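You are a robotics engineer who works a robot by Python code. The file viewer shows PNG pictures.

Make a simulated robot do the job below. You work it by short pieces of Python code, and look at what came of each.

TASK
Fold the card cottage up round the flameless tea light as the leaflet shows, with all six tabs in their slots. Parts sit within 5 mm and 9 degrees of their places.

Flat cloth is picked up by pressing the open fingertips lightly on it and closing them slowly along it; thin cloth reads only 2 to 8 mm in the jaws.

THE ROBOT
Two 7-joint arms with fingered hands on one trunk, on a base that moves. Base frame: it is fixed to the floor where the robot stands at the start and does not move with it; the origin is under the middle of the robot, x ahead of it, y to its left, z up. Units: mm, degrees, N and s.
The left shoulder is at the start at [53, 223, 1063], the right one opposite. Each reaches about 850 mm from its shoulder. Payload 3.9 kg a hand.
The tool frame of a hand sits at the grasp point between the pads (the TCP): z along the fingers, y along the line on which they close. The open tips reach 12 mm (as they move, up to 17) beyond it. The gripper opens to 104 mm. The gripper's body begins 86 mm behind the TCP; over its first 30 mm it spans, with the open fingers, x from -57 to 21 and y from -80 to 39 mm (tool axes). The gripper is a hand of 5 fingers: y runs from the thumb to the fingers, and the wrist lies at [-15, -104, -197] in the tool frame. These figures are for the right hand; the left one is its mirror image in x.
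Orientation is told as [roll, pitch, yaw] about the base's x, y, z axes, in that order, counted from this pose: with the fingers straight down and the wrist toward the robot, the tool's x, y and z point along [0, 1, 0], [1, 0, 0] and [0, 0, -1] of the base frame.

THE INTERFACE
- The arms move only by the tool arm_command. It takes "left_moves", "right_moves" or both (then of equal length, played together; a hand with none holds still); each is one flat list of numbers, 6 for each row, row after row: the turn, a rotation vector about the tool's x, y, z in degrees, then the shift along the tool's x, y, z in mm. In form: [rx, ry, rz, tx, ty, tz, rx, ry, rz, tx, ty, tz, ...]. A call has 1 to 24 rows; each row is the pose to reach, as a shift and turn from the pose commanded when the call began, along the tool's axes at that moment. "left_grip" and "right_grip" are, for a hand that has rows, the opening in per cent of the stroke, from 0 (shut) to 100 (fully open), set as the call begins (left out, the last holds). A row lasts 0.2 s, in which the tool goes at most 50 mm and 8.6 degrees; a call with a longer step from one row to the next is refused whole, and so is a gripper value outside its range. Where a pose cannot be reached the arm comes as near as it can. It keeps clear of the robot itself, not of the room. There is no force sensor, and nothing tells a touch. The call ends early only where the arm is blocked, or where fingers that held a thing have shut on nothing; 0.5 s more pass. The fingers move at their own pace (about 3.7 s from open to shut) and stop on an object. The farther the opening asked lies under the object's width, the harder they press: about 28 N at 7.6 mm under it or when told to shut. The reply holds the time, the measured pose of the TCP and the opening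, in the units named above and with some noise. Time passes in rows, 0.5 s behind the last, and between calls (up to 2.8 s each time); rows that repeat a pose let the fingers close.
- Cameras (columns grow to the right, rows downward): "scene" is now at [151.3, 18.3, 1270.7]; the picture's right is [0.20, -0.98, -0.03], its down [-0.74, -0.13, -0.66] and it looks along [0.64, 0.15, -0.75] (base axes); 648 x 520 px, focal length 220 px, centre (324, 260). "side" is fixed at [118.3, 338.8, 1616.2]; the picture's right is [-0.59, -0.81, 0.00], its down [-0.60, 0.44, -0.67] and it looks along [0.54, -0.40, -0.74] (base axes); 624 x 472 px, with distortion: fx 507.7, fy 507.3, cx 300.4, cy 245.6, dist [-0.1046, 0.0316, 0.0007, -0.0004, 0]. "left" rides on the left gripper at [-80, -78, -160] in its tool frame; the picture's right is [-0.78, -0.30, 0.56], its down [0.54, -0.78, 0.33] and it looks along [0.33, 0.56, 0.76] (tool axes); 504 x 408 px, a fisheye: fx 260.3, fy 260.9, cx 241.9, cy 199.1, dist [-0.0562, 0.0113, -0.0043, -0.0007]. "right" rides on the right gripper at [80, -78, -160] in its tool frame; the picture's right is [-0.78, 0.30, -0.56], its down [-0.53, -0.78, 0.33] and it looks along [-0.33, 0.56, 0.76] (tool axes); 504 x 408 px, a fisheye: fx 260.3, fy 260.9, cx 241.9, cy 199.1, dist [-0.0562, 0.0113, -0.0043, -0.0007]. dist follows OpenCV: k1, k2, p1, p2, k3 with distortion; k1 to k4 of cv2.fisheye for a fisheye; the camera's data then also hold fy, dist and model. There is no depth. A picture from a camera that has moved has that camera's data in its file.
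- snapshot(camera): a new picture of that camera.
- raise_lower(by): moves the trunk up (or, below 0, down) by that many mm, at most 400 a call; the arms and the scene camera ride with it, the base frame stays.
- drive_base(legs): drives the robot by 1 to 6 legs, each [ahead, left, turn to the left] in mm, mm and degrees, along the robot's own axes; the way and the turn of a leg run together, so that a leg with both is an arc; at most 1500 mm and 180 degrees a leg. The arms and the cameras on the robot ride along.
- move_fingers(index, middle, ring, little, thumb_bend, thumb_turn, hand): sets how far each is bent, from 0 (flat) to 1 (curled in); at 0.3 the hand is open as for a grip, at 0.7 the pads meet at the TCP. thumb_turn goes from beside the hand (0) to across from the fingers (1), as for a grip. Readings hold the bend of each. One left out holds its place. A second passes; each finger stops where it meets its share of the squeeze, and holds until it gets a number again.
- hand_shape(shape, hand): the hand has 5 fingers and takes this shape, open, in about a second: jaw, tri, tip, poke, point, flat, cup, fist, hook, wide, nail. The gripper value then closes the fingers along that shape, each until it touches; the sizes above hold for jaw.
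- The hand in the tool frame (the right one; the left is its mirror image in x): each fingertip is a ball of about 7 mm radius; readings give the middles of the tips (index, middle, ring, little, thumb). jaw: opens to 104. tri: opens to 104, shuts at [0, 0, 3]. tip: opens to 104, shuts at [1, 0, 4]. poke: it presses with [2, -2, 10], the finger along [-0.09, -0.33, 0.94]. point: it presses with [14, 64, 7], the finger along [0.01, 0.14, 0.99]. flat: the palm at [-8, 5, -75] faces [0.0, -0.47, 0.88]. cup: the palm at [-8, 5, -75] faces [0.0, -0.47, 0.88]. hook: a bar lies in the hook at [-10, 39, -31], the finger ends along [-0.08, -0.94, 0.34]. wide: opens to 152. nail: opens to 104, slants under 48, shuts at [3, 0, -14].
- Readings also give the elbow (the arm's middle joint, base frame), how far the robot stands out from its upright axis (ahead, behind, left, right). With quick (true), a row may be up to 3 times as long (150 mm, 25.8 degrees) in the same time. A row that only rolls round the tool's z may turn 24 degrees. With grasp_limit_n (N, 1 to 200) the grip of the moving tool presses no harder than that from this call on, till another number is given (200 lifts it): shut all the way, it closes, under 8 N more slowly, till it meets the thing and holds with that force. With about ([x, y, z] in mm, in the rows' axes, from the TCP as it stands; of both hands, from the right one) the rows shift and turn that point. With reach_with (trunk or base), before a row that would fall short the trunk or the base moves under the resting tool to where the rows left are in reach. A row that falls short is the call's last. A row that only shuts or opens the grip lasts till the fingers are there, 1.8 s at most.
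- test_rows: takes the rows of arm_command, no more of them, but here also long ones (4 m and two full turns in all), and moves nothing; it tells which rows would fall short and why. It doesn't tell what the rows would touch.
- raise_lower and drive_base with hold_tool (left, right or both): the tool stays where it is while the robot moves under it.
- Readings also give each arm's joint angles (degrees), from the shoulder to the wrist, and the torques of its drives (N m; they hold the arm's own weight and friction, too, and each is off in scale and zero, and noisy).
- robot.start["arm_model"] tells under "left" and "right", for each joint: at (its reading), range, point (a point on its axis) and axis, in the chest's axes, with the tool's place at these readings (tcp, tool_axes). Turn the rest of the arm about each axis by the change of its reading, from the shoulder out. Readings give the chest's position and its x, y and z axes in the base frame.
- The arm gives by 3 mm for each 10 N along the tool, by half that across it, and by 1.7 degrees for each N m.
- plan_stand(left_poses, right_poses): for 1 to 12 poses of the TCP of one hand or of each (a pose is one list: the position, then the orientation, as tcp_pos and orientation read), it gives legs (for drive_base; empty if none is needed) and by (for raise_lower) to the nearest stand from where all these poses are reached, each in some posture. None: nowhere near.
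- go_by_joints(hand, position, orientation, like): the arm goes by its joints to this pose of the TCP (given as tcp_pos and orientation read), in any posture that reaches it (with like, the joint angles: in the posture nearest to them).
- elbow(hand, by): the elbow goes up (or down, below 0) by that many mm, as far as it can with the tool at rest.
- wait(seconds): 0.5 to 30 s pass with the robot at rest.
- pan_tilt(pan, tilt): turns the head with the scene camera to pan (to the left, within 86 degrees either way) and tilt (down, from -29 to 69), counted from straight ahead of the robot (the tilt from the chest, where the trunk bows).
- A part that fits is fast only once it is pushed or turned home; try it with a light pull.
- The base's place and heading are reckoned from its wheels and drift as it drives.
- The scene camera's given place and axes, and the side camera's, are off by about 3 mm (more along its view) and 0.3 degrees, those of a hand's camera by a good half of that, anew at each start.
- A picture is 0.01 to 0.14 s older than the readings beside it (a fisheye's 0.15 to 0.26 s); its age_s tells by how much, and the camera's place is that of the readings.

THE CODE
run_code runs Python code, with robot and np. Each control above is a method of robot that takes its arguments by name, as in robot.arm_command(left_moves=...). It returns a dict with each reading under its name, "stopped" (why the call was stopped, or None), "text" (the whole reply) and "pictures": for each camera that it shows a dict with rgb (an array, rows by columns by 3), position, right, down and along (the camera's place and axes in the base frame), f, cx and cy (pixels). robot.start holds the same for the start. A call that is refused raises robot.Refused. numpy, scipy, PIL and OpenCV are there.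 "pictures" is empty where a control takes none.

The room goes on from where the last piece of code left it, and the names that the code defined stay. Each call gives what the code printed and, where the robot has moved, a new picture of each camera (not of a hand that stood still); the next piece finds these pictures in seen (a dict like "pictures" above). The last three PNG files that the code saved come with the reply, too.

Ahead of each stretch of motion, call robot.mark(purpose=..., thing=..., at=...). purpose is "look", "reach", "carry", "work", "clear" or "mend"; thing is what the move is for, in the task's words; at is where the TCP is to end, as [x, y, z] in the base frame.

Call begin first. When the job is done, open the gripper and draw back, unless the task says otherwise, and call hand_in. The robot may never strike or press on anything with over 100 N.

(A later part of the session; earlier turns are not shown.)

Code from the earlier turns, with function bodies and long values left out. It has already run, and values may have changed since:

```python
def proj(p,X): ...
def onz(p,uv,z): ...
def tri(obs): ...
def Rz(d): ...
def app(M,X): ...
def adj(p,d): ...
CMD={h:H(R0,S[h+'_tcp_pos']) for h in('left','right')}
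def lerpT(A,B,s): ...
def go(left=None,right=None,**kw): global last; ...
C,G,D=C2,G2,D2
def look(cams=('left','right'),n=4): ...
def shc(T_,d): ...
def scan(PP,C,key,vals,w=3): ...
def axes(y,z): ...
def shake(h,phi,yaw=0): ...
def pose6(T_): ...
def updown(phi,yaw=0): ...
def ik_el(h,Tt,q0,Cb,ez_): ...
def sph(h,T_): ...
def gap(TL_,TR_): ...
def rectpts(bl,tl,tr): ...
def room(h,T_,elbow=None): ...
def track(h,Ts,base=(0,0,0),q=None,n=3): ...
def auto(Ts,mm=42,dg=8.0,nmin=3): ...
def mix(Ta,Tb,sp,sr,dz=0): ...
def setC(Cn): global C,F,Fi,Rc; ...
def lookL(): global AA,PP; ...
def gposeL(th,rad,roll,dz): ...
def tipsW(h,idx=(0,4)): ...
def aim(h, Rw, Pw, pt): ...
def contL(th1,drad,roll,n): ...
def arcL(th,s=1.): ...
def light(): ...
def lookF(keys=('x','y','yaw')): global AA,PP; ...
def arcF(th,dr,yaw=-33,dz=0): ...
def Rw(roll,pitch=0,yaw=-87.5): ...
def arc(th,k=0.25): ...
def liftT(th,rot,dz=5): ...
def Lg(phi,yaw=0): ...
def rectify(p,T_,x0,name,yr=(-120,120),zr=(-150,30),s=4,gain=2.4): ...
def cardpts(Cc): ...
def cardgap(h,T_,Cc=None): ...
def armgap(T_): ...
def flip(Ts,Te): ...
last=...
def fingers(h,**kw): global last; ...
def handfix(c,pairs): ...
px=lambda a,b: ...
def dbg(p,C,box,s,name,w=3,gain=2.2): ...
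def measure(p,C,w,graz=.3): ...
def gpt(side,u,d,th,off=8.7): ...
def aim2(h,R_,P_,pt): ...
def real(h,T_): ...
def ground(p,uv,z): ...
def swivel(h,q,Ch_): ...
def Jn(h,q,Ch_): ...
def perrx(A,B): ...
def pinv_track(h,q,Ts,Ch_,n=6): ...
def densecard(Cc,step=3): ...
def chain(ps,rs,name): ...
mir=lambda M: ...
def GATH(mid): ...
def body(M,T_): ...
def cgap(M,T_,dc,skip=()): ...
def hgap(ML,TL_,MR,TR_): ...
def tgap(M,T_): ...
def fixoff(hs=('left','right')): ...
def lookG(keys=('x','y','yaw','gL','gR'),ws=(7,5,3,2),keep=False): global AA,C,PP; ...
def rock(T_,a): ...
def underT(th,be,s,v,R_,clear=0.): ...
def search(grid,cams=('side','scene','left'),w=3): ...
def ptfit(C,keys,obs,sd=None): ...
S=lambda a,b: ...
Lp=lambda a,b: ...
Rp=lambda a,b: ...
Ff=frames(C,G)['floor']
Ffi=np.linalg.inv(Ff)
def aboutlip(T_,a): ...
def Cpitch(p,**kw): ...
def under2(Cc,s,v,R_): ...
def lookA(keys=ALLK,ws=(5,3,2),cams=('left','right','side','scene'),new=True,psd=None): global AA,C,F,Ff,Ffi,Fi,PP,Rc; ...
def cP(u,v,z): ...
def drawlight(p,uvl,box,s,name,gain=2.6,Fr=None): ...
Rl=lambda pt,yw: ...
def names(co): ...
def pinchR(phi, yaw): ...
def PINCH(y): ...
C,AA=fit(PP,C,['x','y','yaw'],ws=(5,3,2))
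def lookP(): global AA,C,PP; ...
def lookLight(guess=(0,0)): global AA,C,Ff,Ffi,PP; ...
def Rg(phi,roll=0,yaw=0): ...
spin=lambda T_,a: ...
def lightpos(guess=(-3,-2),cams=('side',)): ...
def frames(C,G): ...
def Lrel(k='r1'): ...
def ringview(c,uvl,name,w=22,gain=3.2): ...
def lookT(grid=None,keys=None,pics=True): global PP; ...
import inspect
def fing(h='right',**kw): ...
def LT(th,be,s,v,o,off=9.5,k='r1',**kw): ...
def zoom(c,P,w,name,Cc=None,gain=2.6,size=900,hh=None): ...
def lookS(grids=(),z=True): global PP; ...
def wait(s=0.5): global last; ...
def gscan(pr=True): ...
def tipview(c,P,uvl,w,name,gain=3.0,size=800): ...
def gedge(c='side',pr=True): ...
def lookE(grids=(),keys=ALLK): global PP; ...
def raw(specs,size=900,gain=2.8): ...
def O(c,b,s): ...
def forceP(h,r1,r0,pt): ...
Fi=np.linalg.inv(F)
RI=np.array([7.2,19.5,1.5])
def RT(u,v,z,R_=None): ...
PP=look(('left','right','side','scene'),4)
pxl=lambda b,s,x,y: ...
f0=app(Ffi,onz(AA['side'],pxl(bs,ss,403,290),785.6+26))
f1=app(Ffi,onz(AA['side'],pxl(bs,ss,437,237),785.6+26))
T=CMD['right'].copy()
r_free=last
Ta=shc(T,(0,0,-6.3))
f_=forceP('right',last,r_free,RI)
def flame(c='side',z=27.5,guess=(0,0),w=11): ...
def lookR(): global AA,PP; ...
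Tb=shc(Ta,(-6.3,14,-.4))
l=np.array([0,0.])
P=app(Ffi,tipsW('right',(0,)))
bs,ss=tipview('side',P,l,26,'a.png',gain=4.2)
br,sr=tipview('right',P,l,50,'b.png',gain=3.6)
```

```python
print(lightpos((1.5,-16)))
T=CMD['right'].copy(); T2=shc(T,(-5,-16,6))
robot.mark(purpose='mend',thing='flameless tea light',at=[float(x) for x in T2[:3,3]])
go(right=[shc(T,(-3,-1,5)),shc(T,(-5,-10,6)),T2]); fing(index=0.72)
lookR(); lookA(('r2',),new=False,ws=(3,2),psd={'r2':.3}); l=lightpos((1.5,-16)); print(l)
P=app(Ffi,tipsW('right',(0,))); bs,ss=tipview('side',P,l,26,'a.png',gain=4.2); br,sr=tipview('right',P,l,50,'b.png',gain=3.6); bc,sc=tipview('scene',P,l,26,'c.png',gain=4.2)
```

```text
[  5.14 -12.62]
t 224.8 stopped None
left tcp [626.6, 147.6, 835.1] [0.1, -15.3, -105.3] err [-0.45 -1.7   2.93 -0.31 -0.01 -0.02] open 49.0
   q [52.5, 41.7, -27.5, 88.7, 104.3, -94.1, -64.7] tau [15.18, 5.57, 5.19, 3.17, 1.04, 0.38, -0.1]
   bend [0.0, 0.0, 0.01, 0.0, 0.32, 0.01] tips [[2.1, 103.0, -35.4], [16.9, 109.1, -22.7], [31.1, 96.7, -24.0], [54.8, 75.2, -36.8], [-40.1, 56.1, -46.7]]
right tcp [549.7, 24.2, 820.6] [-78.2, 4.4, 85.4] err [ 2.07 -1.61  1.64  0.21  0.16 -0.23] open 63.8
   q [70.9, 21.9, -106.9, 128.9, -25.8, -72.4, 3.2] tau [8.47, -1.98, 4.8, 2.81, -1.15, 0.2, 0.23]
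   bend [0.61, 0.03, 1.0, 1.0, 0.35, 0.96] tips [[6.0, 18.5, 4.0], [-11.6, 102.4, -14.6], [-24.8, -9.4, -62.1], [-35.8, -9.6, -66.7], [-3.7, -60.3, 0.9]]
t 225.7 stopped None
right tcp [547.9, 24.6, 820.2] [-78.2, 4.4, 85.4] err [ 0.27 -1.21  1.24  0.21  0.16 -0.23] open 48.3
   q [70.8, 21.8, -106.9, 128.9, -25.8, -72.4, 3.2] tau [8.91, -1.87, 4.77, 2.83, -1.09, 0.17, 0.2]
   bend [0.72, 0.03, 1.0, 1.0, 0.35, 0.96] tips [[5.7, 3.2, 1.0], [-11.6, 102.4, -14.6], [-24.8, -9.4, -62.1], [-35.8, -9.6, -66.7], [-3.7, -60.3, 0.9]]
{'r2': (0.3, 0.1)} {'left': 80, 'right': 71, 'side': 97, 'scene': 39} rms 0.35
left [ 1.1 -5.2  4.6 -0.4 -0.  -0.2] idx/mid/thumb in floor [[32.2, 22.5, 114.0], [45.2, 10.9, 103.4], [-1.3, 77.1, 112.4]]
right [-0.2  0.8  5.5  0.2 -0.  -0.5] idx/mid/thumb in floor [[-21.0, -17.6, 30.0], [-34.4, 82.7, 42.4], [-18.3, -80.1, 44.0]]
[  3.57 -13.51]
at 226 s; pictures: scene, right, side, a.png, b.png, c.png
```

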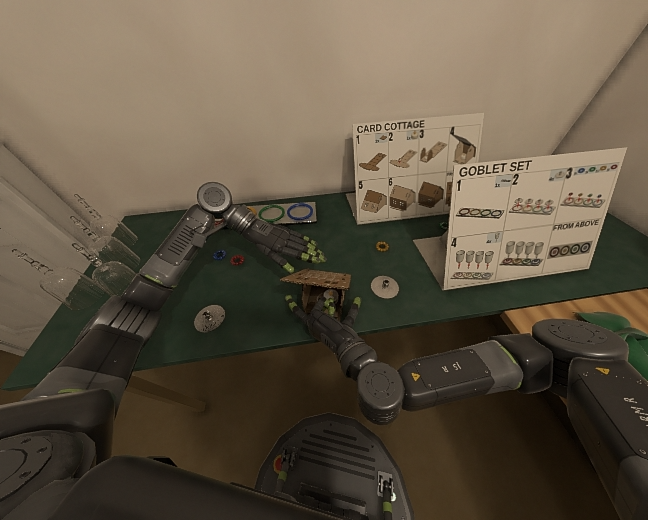

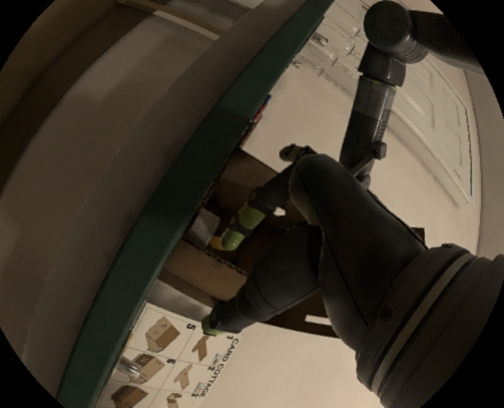

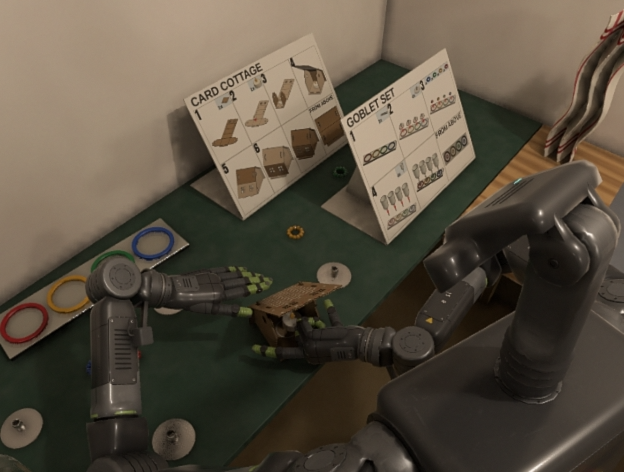

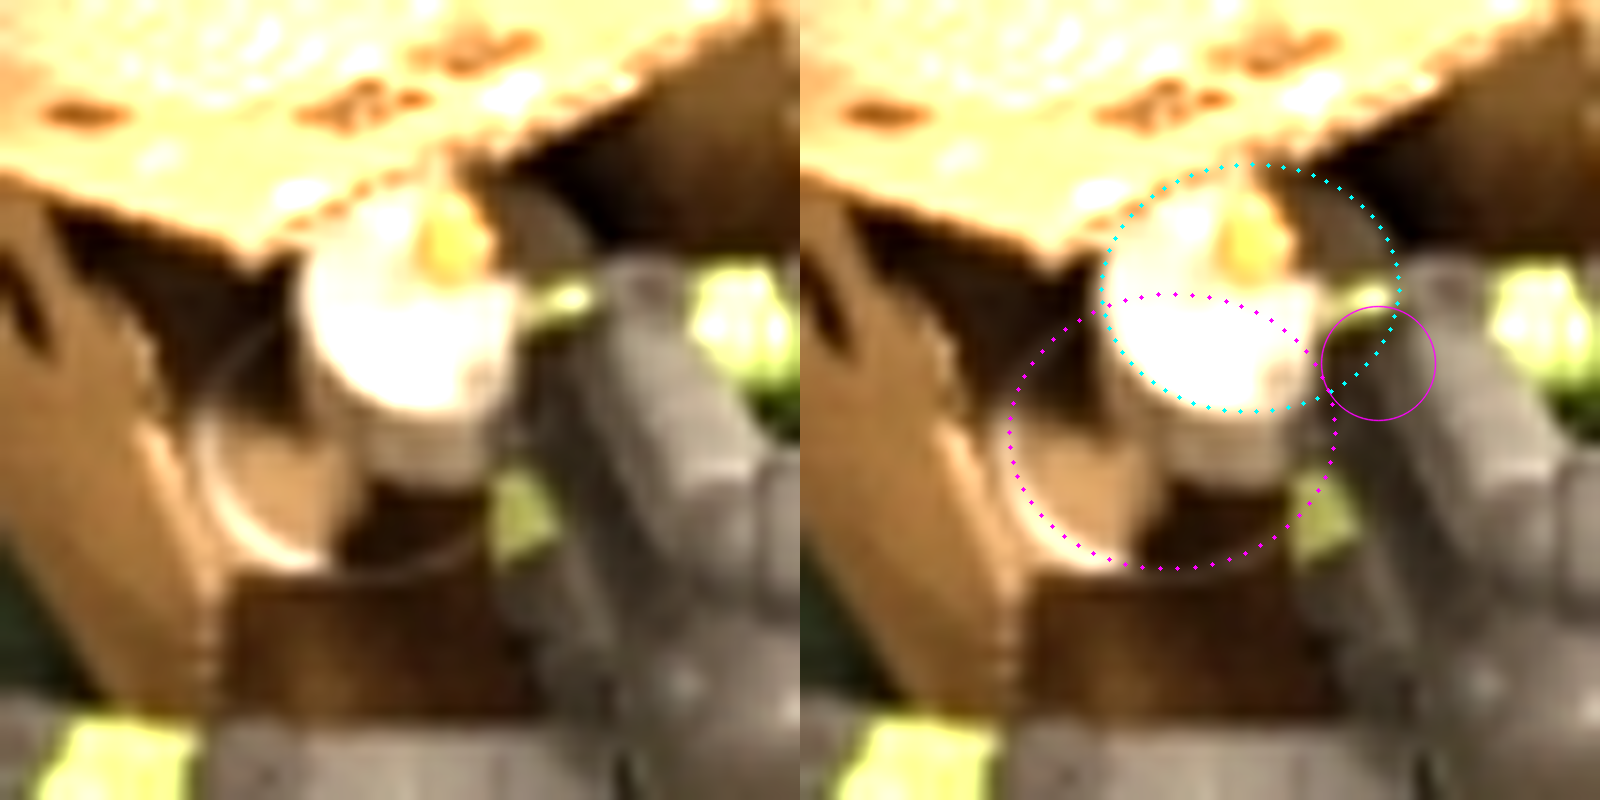

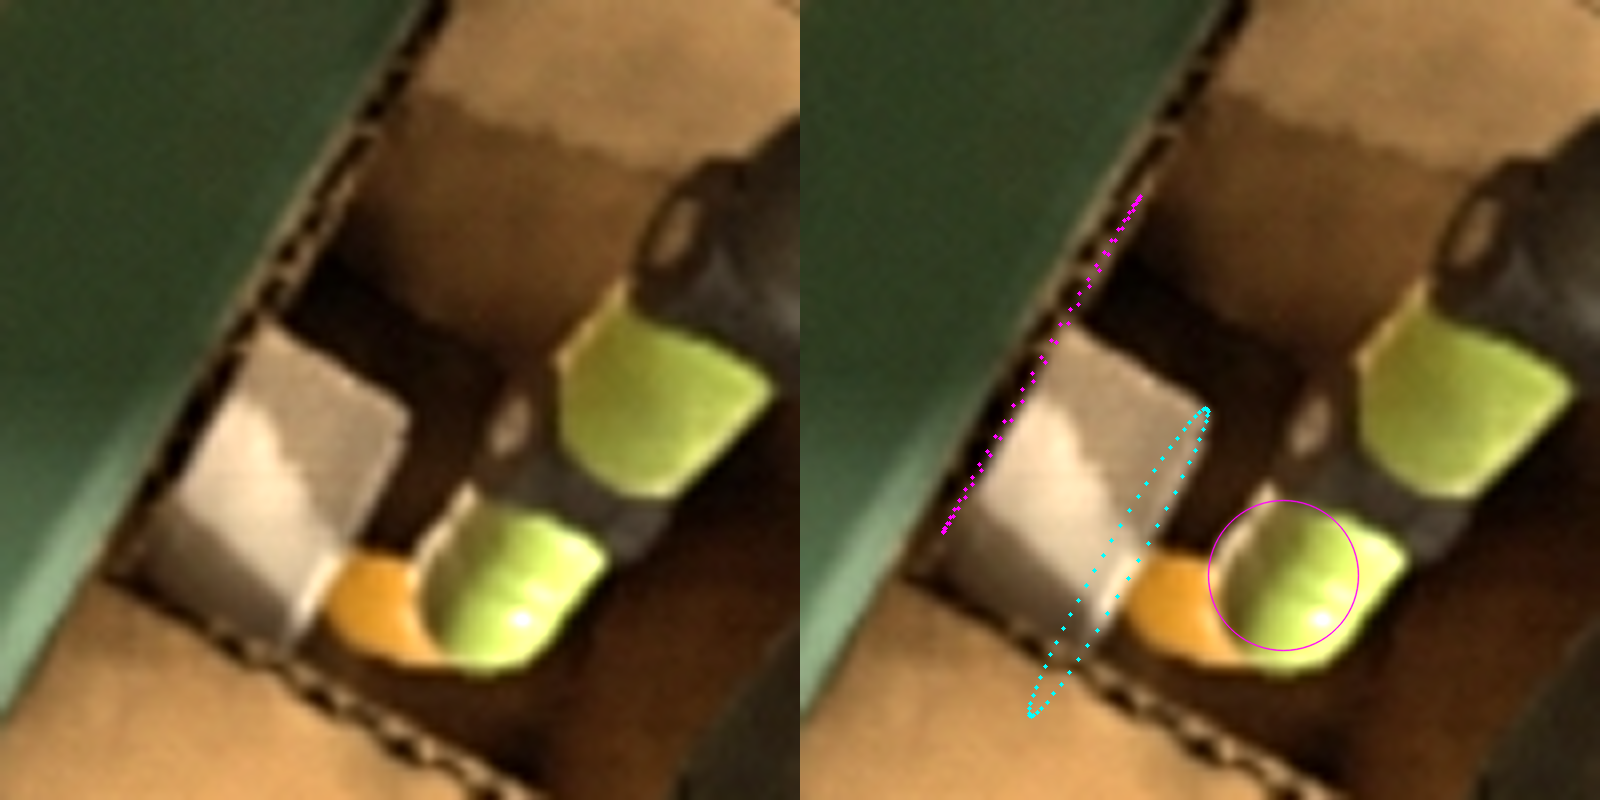

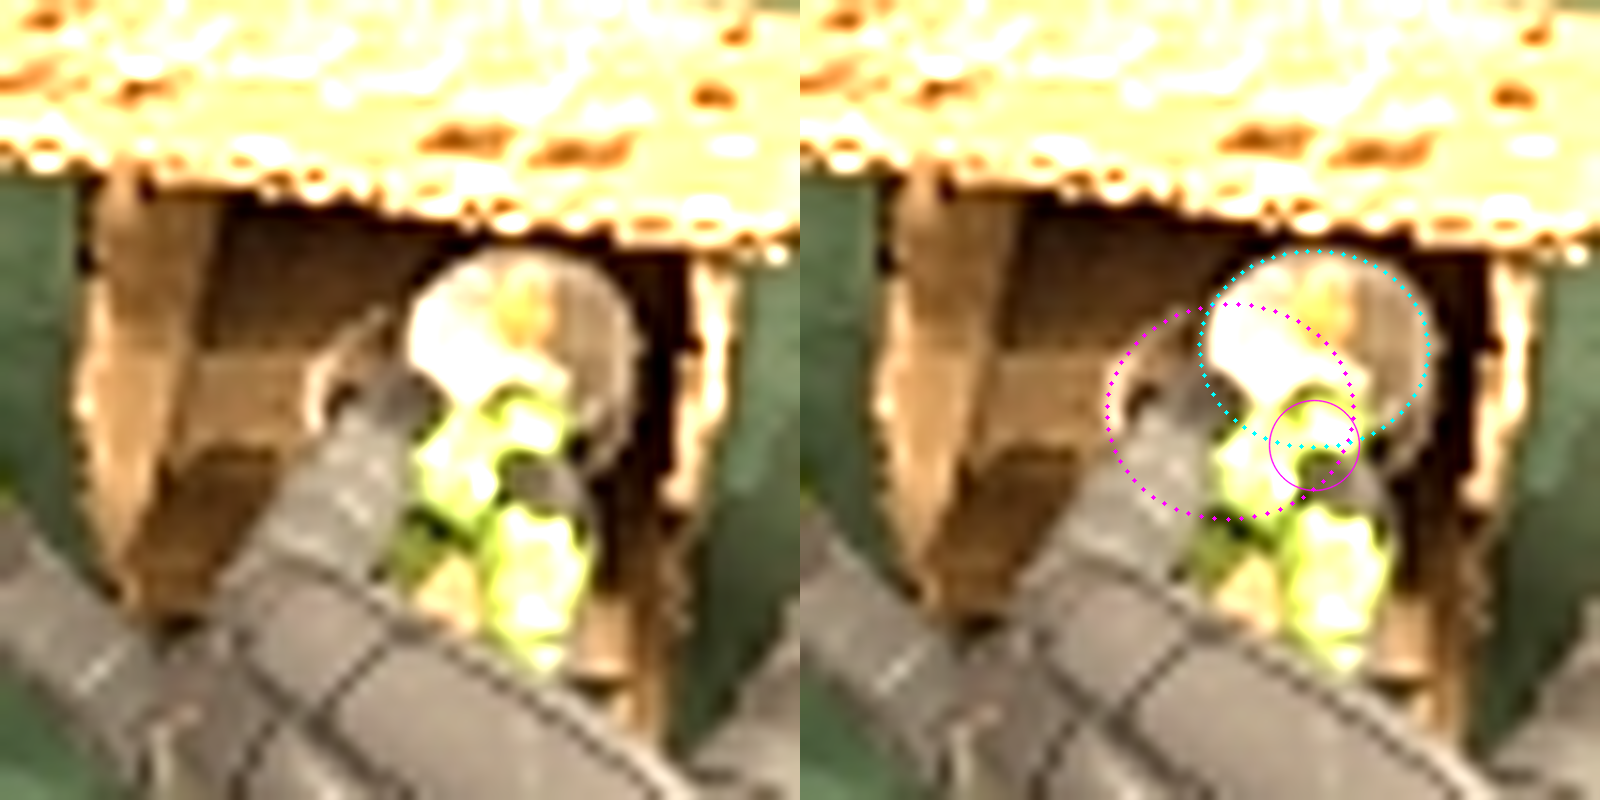

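```python
X=tri([(AA['side'],pxl(bs,ss,560,335)),(AA['right'],pxl(br,sr,492,598)),(AA['scene'],pxl(bc,sc,525,430))]); x=app(Ffi,X[0]); print(x,X[1])
T=CMD['right'].copy(); RI=app(np.linalg.inv(T),X[0]); ROFF=np.zeros(3); print(RI)
Ry4=Rz(4)@T[:3,:3]; Ta=RT(-12,-19.5,30,Ry4); Tb=RT(-12,-19.5,24.3,Ry4); r_free=last
go(right=[lerpT(T,Ta,.6),Ta,Tb]); print(forceP('right',last,r_free,RI))
lookR(); lookA(('r2',),new=False,ws=(3,2),psd={'r2':.3}); l=lightpos(l); print(l)
P=[app(Fi,app(CMD['right'],RI))]; bs,ss=tipview('side',P,l,26,'a.png',gain=4.2); br,sr=tipview('right',P,l,50,'b.png',gain=3.6); bc,sc=tipview('scene',P,l,26,'c.png',gain=4.2)
```

```text
[-18.19 -17.93  31.8 ] [array([0.6, 0.2]), array([-0.5, -0. ]), array([-0.4, -0.4])]
[1.36 0.52 0.97]
t 226.6 stopped None
left tcp [626.7, 149.5, 833.6] [0.1, -15.3, -105.3] err [-0.35  0.2   1.43 -0.31 -0.01 -0.02] open 49.0
   q [52.5, 41.7, -27.5, 88.7, 104.3, -94.1, -64.7] tau [15.19, 5.57, 5.17, 3.62, 1.05, 0.4, -0.04]
   bend [0.0, 0.0, 0.01, 0.0, 0.32, 0.01] tips [[2.1, 103.0, -35.4], [16.9, 109.1, -22.7], [31.1, 96.7, -24.0], [54.8, 75.2, -36.8], [-40.1, 56.1, -46.7]]
right tcp [555.4, 23.2, 813.9] [-78.4, 4.6, 89.4] err [ 1.75 -0.37  2.47 -0.01 -0.02 -0.21] open 48.3
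   q [72.2, 25.1, -107.6, 127.9, -26.5, -64.5, 4.6] tau [8.71, -0.64, 4.83, 3.08, -1.01, 0.15, 0.23]
   bend [0.72, 0.03, 1.0, 1.0, 0.35, 0.97] tips [[5.7, 3.2, 1.0], [-11.6, 102.4, -14.6], [-24.8, -9.4, -62.1], [-35.8, -9.6, -66.7], [-3.7, -60.3, 0.9]]
(array([0.8, 0.8, 0. ]), array([0.9, 0.6, 0.4]))
{'r2': (0.3, 0.1)} {'left': 79, 'right': 68, 'side': 97, 'scene': 36} rms 0.36
left [ 1.1 -6.1  4.3 -0.4  0.  -0.2] idx/mid/thumb in floor [[32.3, 21.6, 113.8], [45.3, 10.0, 103.2], [-1.2, 76.3, 112.1]]
right [-0.2  1.2  7.5  0.1 -0.  -0.3] idx/mid/thumb in floor [[-14.9, -18.9, 24.4], [-35.6, 80.1, 36.7], [-7.5, -81.1, 38.5]]
[  3.91 -13.6 ]
at 227 s; pictures: scene, right, side, a.png, b.png, c.png
```

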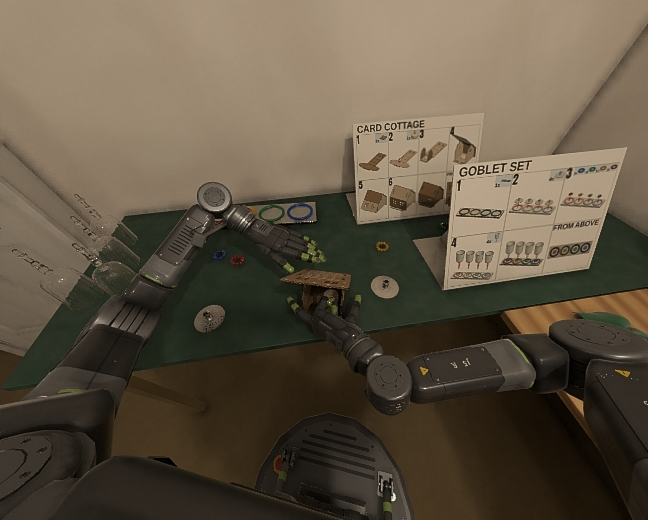

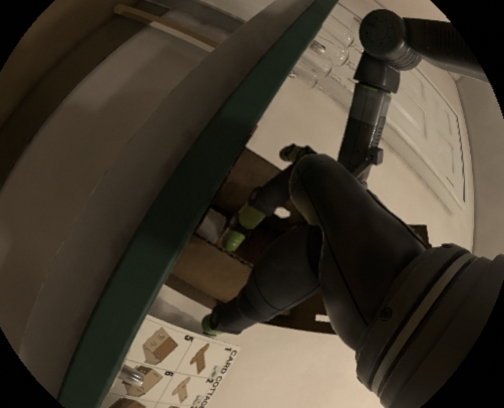

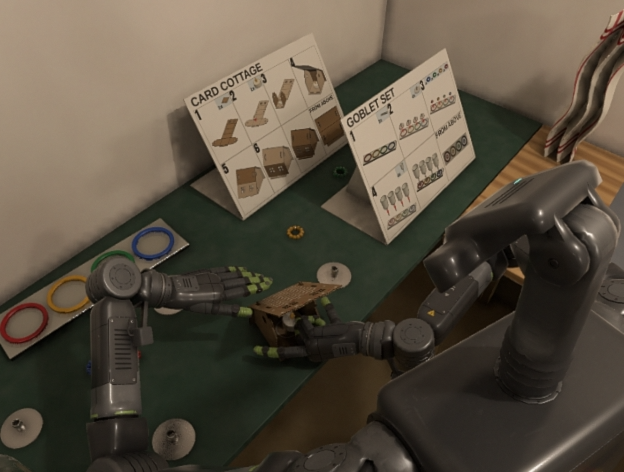

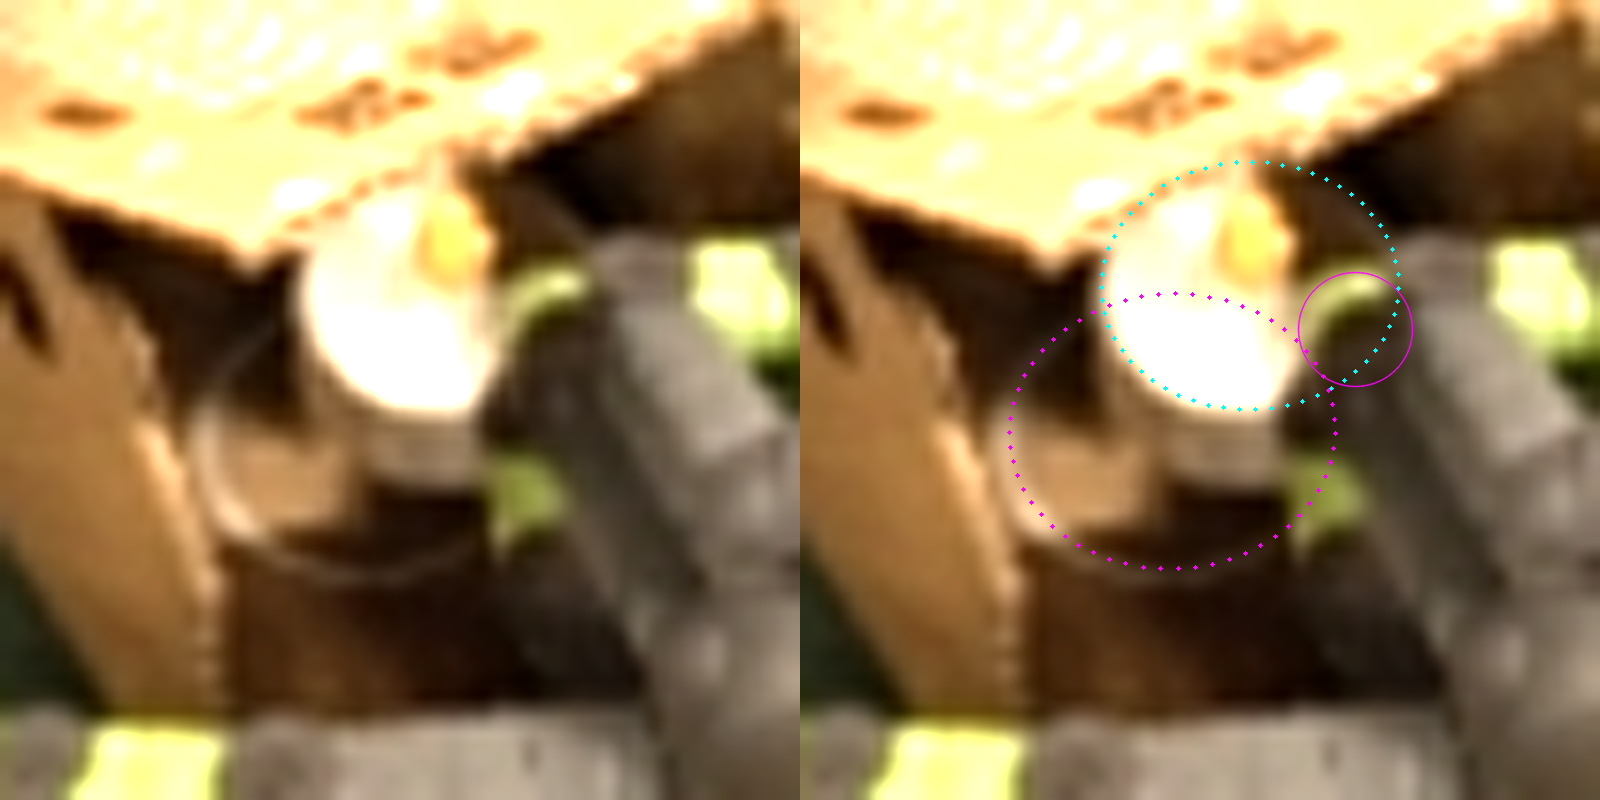

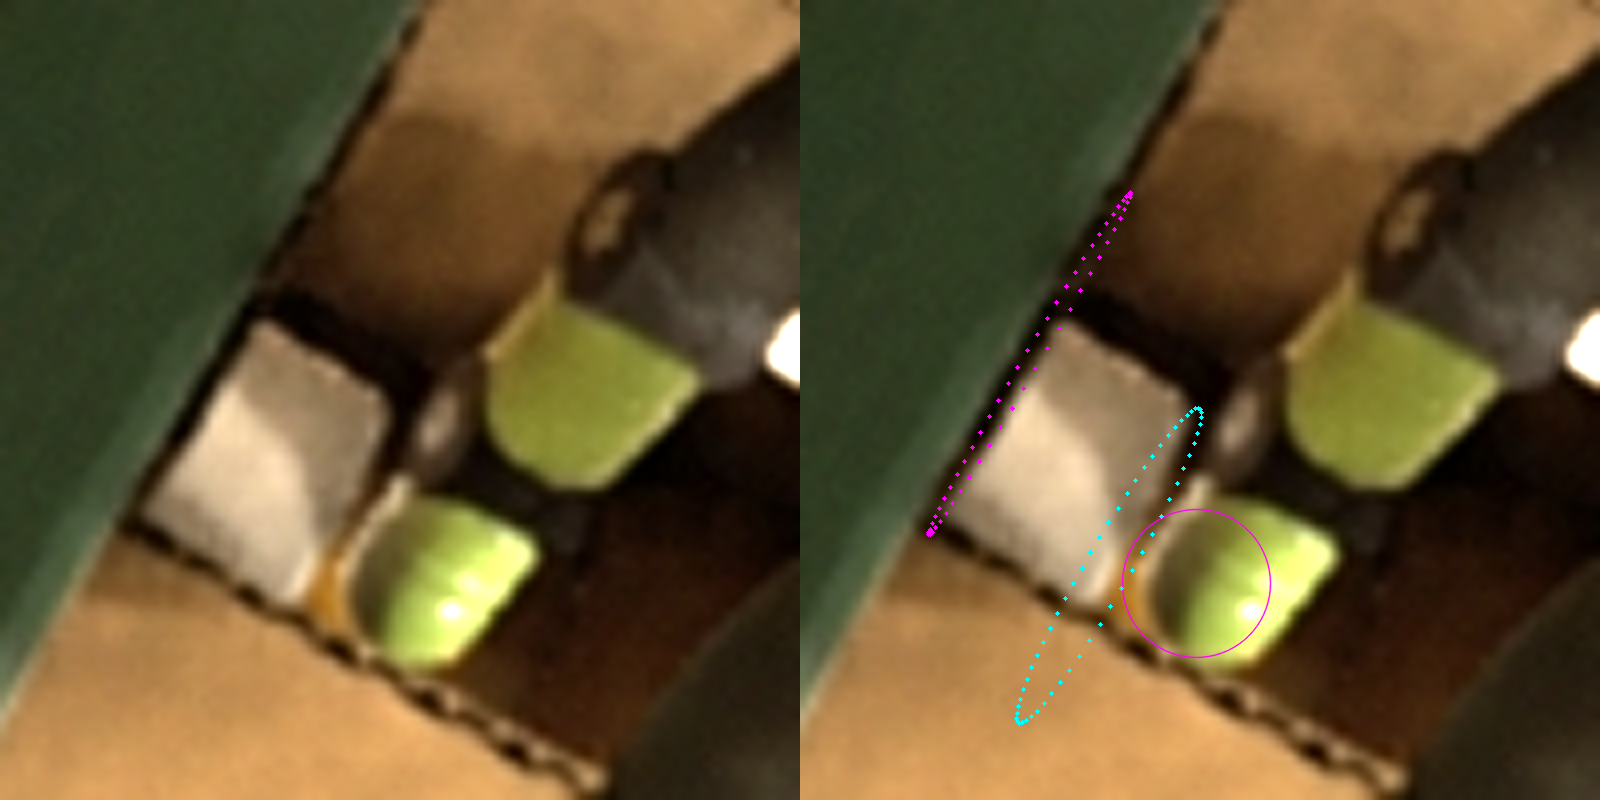

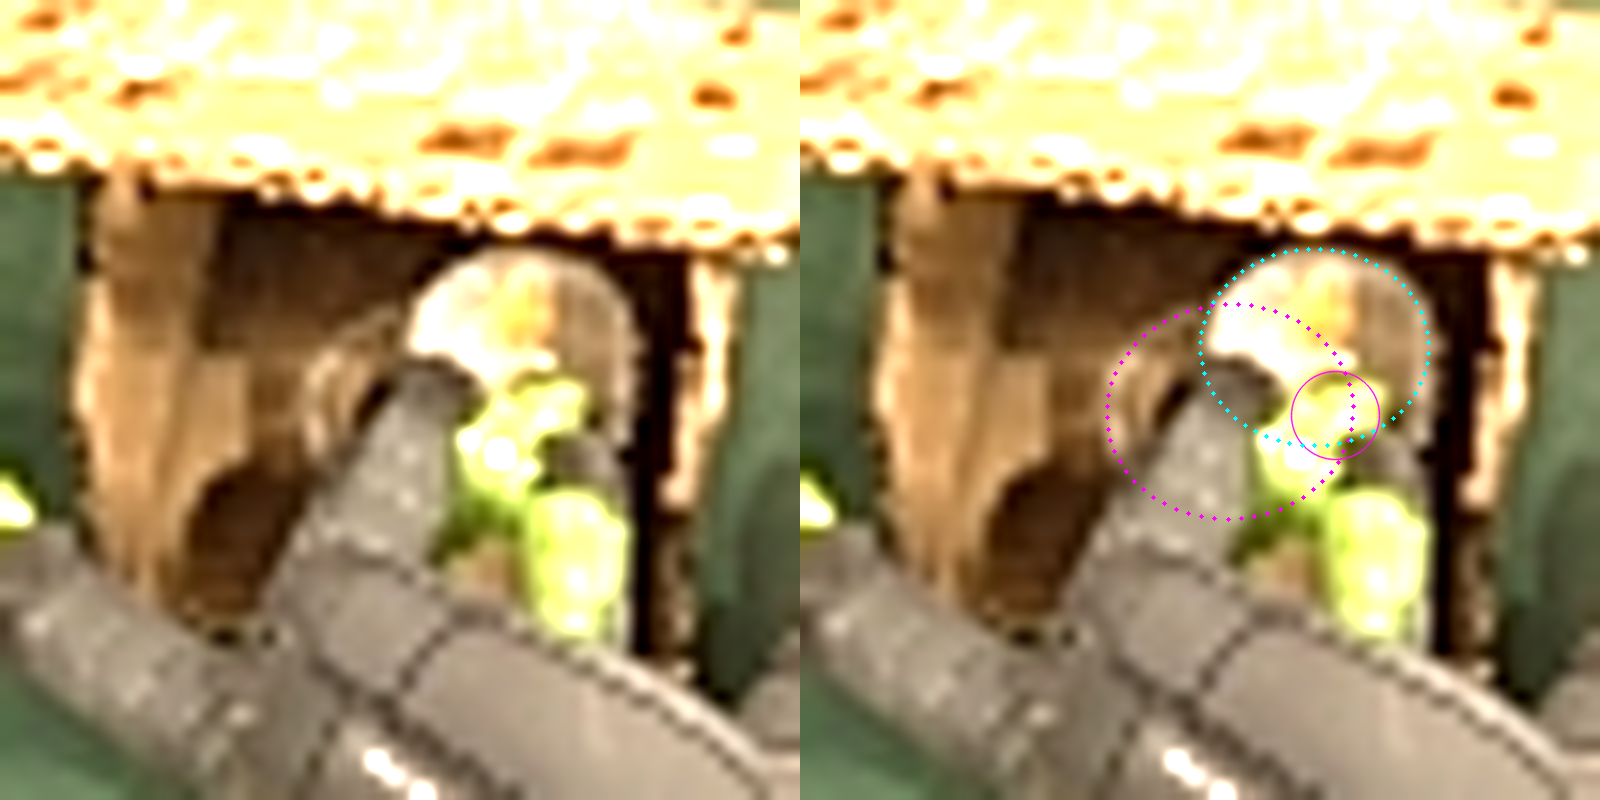

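```python
T=CMD['right'].copy(); Ta=shc(T,(1.2,0,-2.6)); Tb=shc(Ta,(-2.0,14,0))
robot.mark(purpose='mend',thing='flameless tea light',at=[float(x) for x in Tb[:3,3]])
go(right=[Ta,Ta]+[lerpT(Ta,Tb,x) for x in(.35,.8,1)]); print(forceP('right',last,r_free,RI))
lookR(); lookA(('r2',),new=False,ws=(3,2),psd={'r2':.3}); l=lightpos((2,-1)); print(l)
P=[app(Fi,app(CMD['right'],RI))]; bs,ss=tipview('side',P,l,26,'a.png',gain=3.4); br,sr=tipview('right',P,l,50,'b.png',gain=3.6); bc,sc=tipview('scene',P,l,26,'c.png',gain=3.4)
```

```text
t 228.1 stopped None
left tcp [626.4, 149.3, 834.0] [0.1, -15.3, -105.3] err [-0.65  0.    1.83 -0.31 -0.01 -0.02] open 49.0
   q [52.6, 41.7, -27.5, 88.7, 104.3, -94.2, -64.7] tau [15.14, 5.54, 5.06, 3.23, 1.0, 0.42, -0.08]
   bend [0.0, 0.0, 0.01, 0.0, 0.32, 0.01] tips [[2.1, 103.0, -35.4], [16.9, 109.1, -22.7], [31.1, 96.7, -24.0], [54.8, 75.2, -36.8], [-40.1, 56.1, -46.7]]
right tcp [555.2, 37.5, 813.1] [-78.7, 4.3, 89.3] err [ 0.93 -0.08  4.27  0.29 -0.32 -0.29] open 51.8
   q [72.3, 22.0, -107.7, 126.3, -26.2, -66.0, 4.7] tau [5.89, -0.77, 2.26, 1.52, 0.41, 0.32, 0.59]
   bend [0.71, 0.03, 1.0, 1.0, 0.35, 0.97] tips [[6.8, 6.7, 2.3], [-11.6, 102.4, -14.6], [-24.8, -9.4, -62.1], [-35.8, -9.6, -66.7], [-3.7, -60.3, 0.9]]
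(array([-0.1, -0.5,  7.5]), array([0.9, 0.6, 0.4]))
{'r2': (0.2, 0.1)} {'left': 79, 'right': 55, 'side': 97, 'scene': 35} rms 0.35
left [ 0.9 -5.9  4.9 -0.5 -0.1 -0.2] idx/mid/thumb in floor [[31.9, 21.8, 114.3], [45.0, 10.2, 103.8], [-1.6, 76.4, 112.5]]
right [-2.3  1.4  7.   0.2 -0.3 -0.3] idx/mid/thumb in floor [[-16.9, -1.4, 19.7], [-38.5, 94.1, 33.7], [-10.4, -67.1, 35.4]]
[5.68 9.34]
at 229 s; pictures: scene, right, side, a.png, b.png, c.png
```

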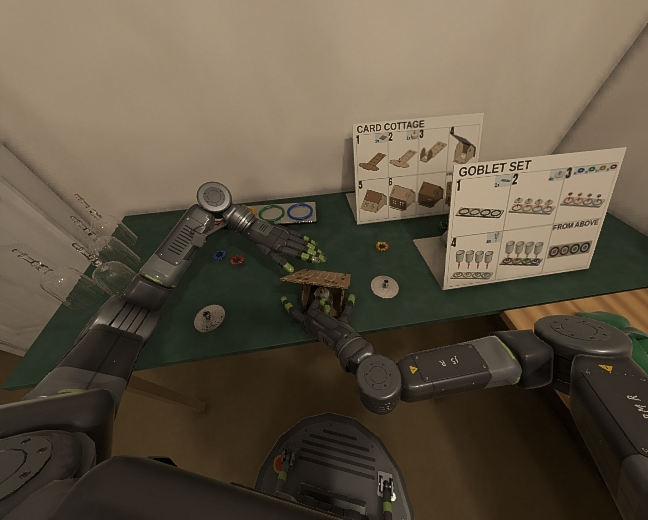

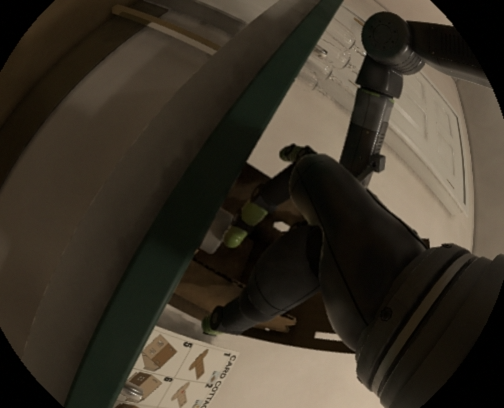

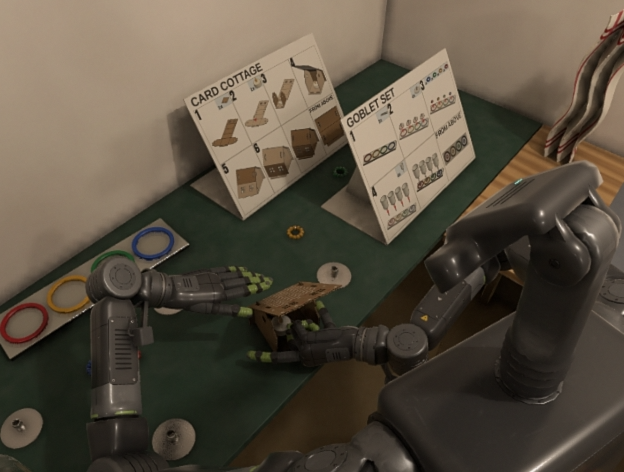

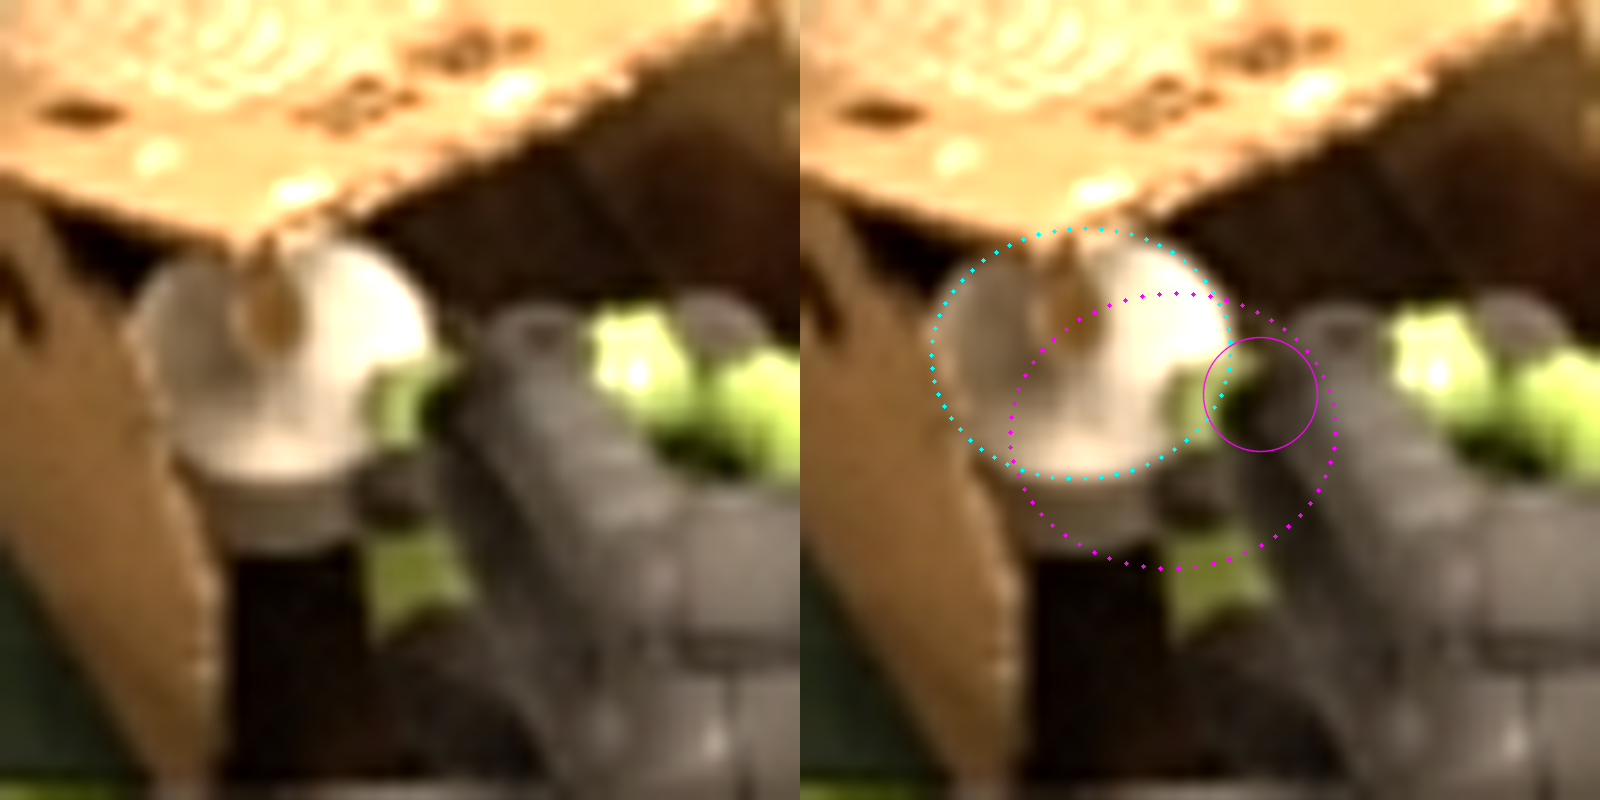

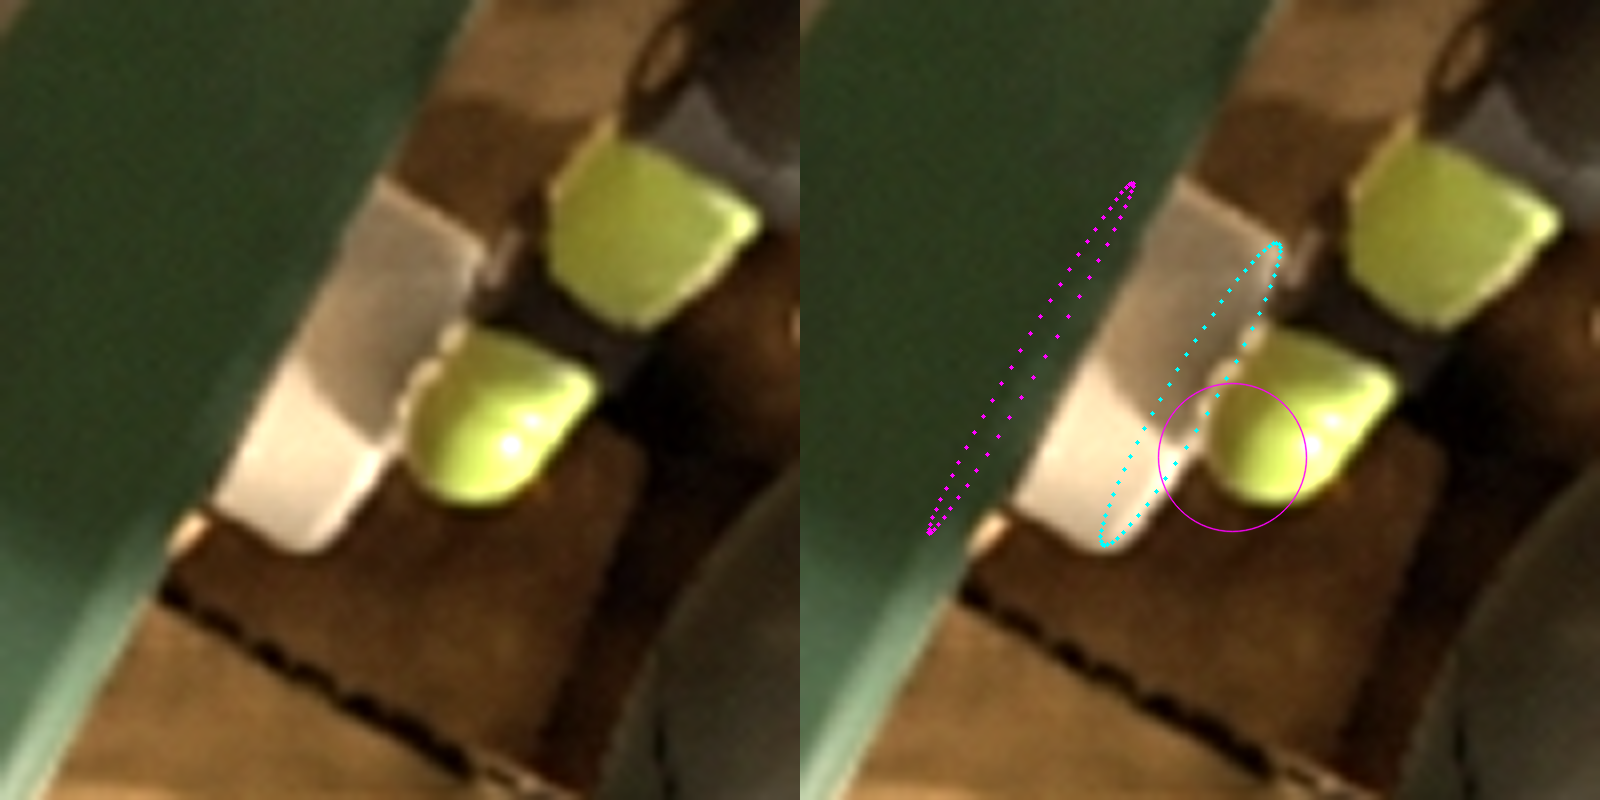

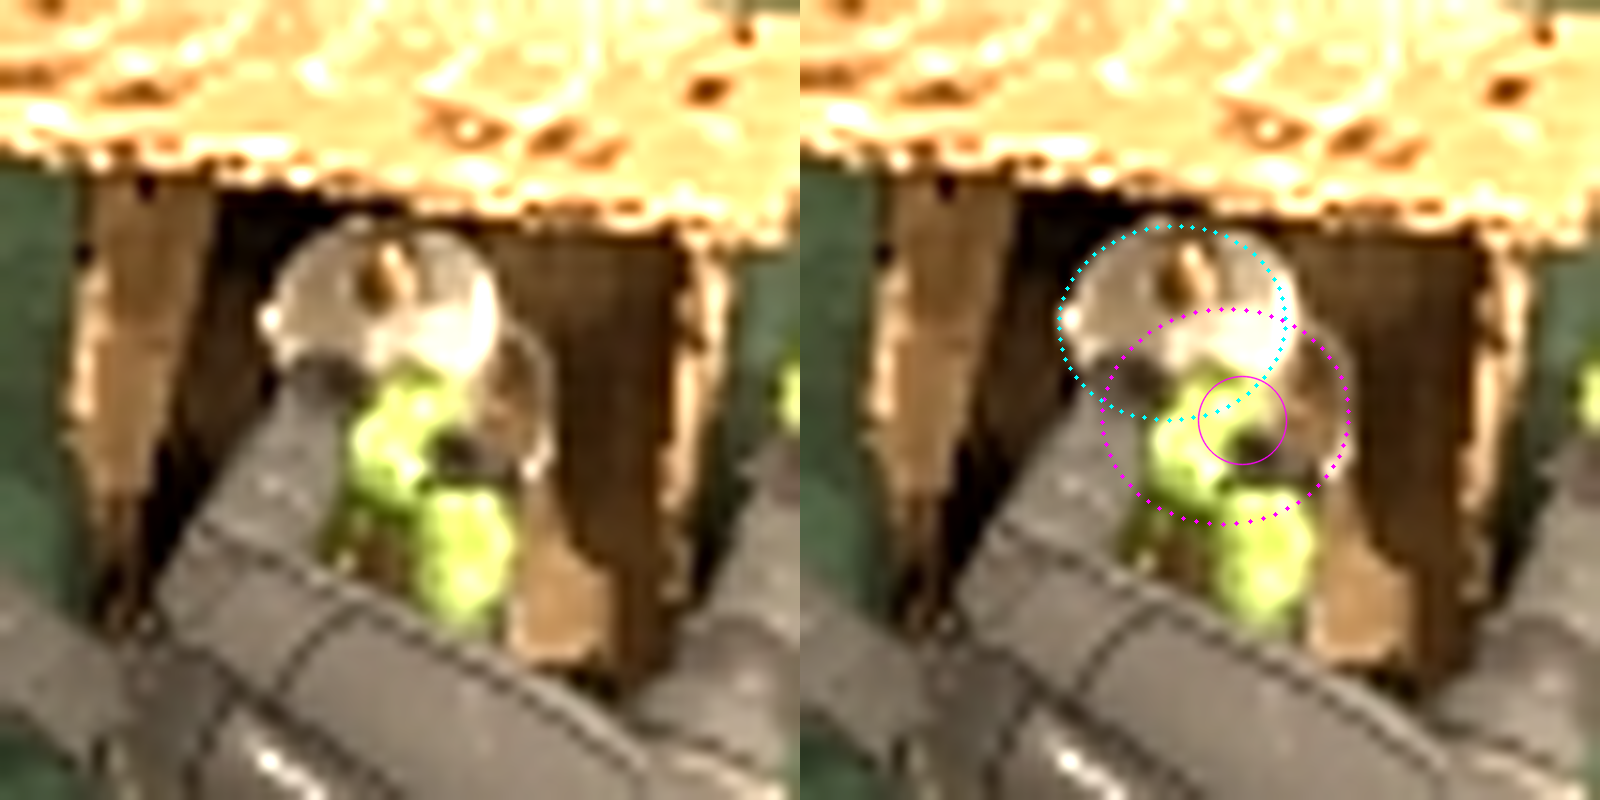

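```python
T=CMD['right'].copy(); Ta=shc(T,(0,0,9)); Tb=shc(T,(-5,0,13))
go(right=[Ta,Tb]); fing(index=0.55)
lookR(); lookA(('r2',),new=False,ws=(3,2),psd={'r2':.3}); l=lightpos(l); print(l)
P=app(Ffi,tipsW('right',(0,)))+[3.2,0,2]; print(P); bs,ss=tipview('side',P,l,26,'a.png',gain=3.4); br,sr=tipview('right',P,l,50,'b.png',gain=3.6); bc,sc=tipview('scene',P,l,26,'c.png',gain=3.4)
```

```text
t 230.1 stopped None
left tcp [626.7, 149.6, 833.7] [0.1, -15.3, -105.3] err [-0.35  0.3   1.53 -0.31 -0.01 -0.02] open 49.0
   q [52.6, 41.7, -27.4, 88.8, 104.3, -94.1, -64.6] tau [15.47, 5.19, 5.03, 3.2, 0.99, 0.4, -0.09]
   bend [0.0, 0.0, 0.01, 0.0, 0.32, 0.01] tips [[2.1, 103.0, -35.4], [16.9, 109.1, -22.7], [31.1, 96.7, -24.0], [54.8, 75.2, -36.8], [-40.1, 56.1, -46.7]]
right tcp [550.1, 38.5, 823.4] [-78.2, 4.6, 89.4] err [ 0.8   0.41  1.57 -0.    0.18 -0.23] open 47.9
   q [72.8, 21.7, -107.0, 128.2, -24.1, -67.7, 3.3] tau [9.26, -1.53, 4.9, 2.75, -1.11, 0.15, 0.24]
   bend [0.72, 0.03, 1.0, 1.0, 0.36, 0.99] tips [[5.7, 1.7, 1.5], [-11.6, 102.4, -14.6], [-24.8, -9.4, -62.1], [-35.8, -9.6, -66.7], [-3.7, -60.3, 0.9]]
t 231.1 stopped None
right tcp [549.9, 38.2, 823.3] [-78.2, 4.5, 89.4] err [ 0.6   0.11  1.47  0.1   0.18 -0.23] open 72.0
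   q [72.8, 21.7, -107.1, 128.3, -24.3, -67.8, 3.4] tau [8.89, -1.33, 4.89, 2.77, -1.06, 0.16, 0.2]
   bend [0.55, 0.03, 1.0, 1.0, 0.35, 0.96] tips [[6.3, 27.0, 4.4], [-11.6, 102.4, -14.6], [-24.8, -9.4, -62.1], [-35.8, -9.6, -66.7], [-3.7, -60.3, 0.9]]
{'r2': (0.2, 0.1)} {'left': 90, 'right': 68, 'side': 96, 'scene': 43} rms 0.34
left [ 0.9 -5.1  5.2 -0.4 -0.2 -0.2] idx/mid/thumb in floor [[31.8, 22.6, 114.6], [44.9, 11.0, 104.0], [-1.7, 77.2, 112.8]]
right [-2.   2.   5.5  0.1  0.1 -0.3] idx/mid/thumb in floor [[-21.5, 19.5, 29.6], [-43.2, 94.7, 45.0], [-15.2, -66.5, 47.0]]
[5.94 8.41]
[[-18.26  19.52  31.64]]
at 231 s; pictures: scene, right, side, a.png, b.png, c.png
```

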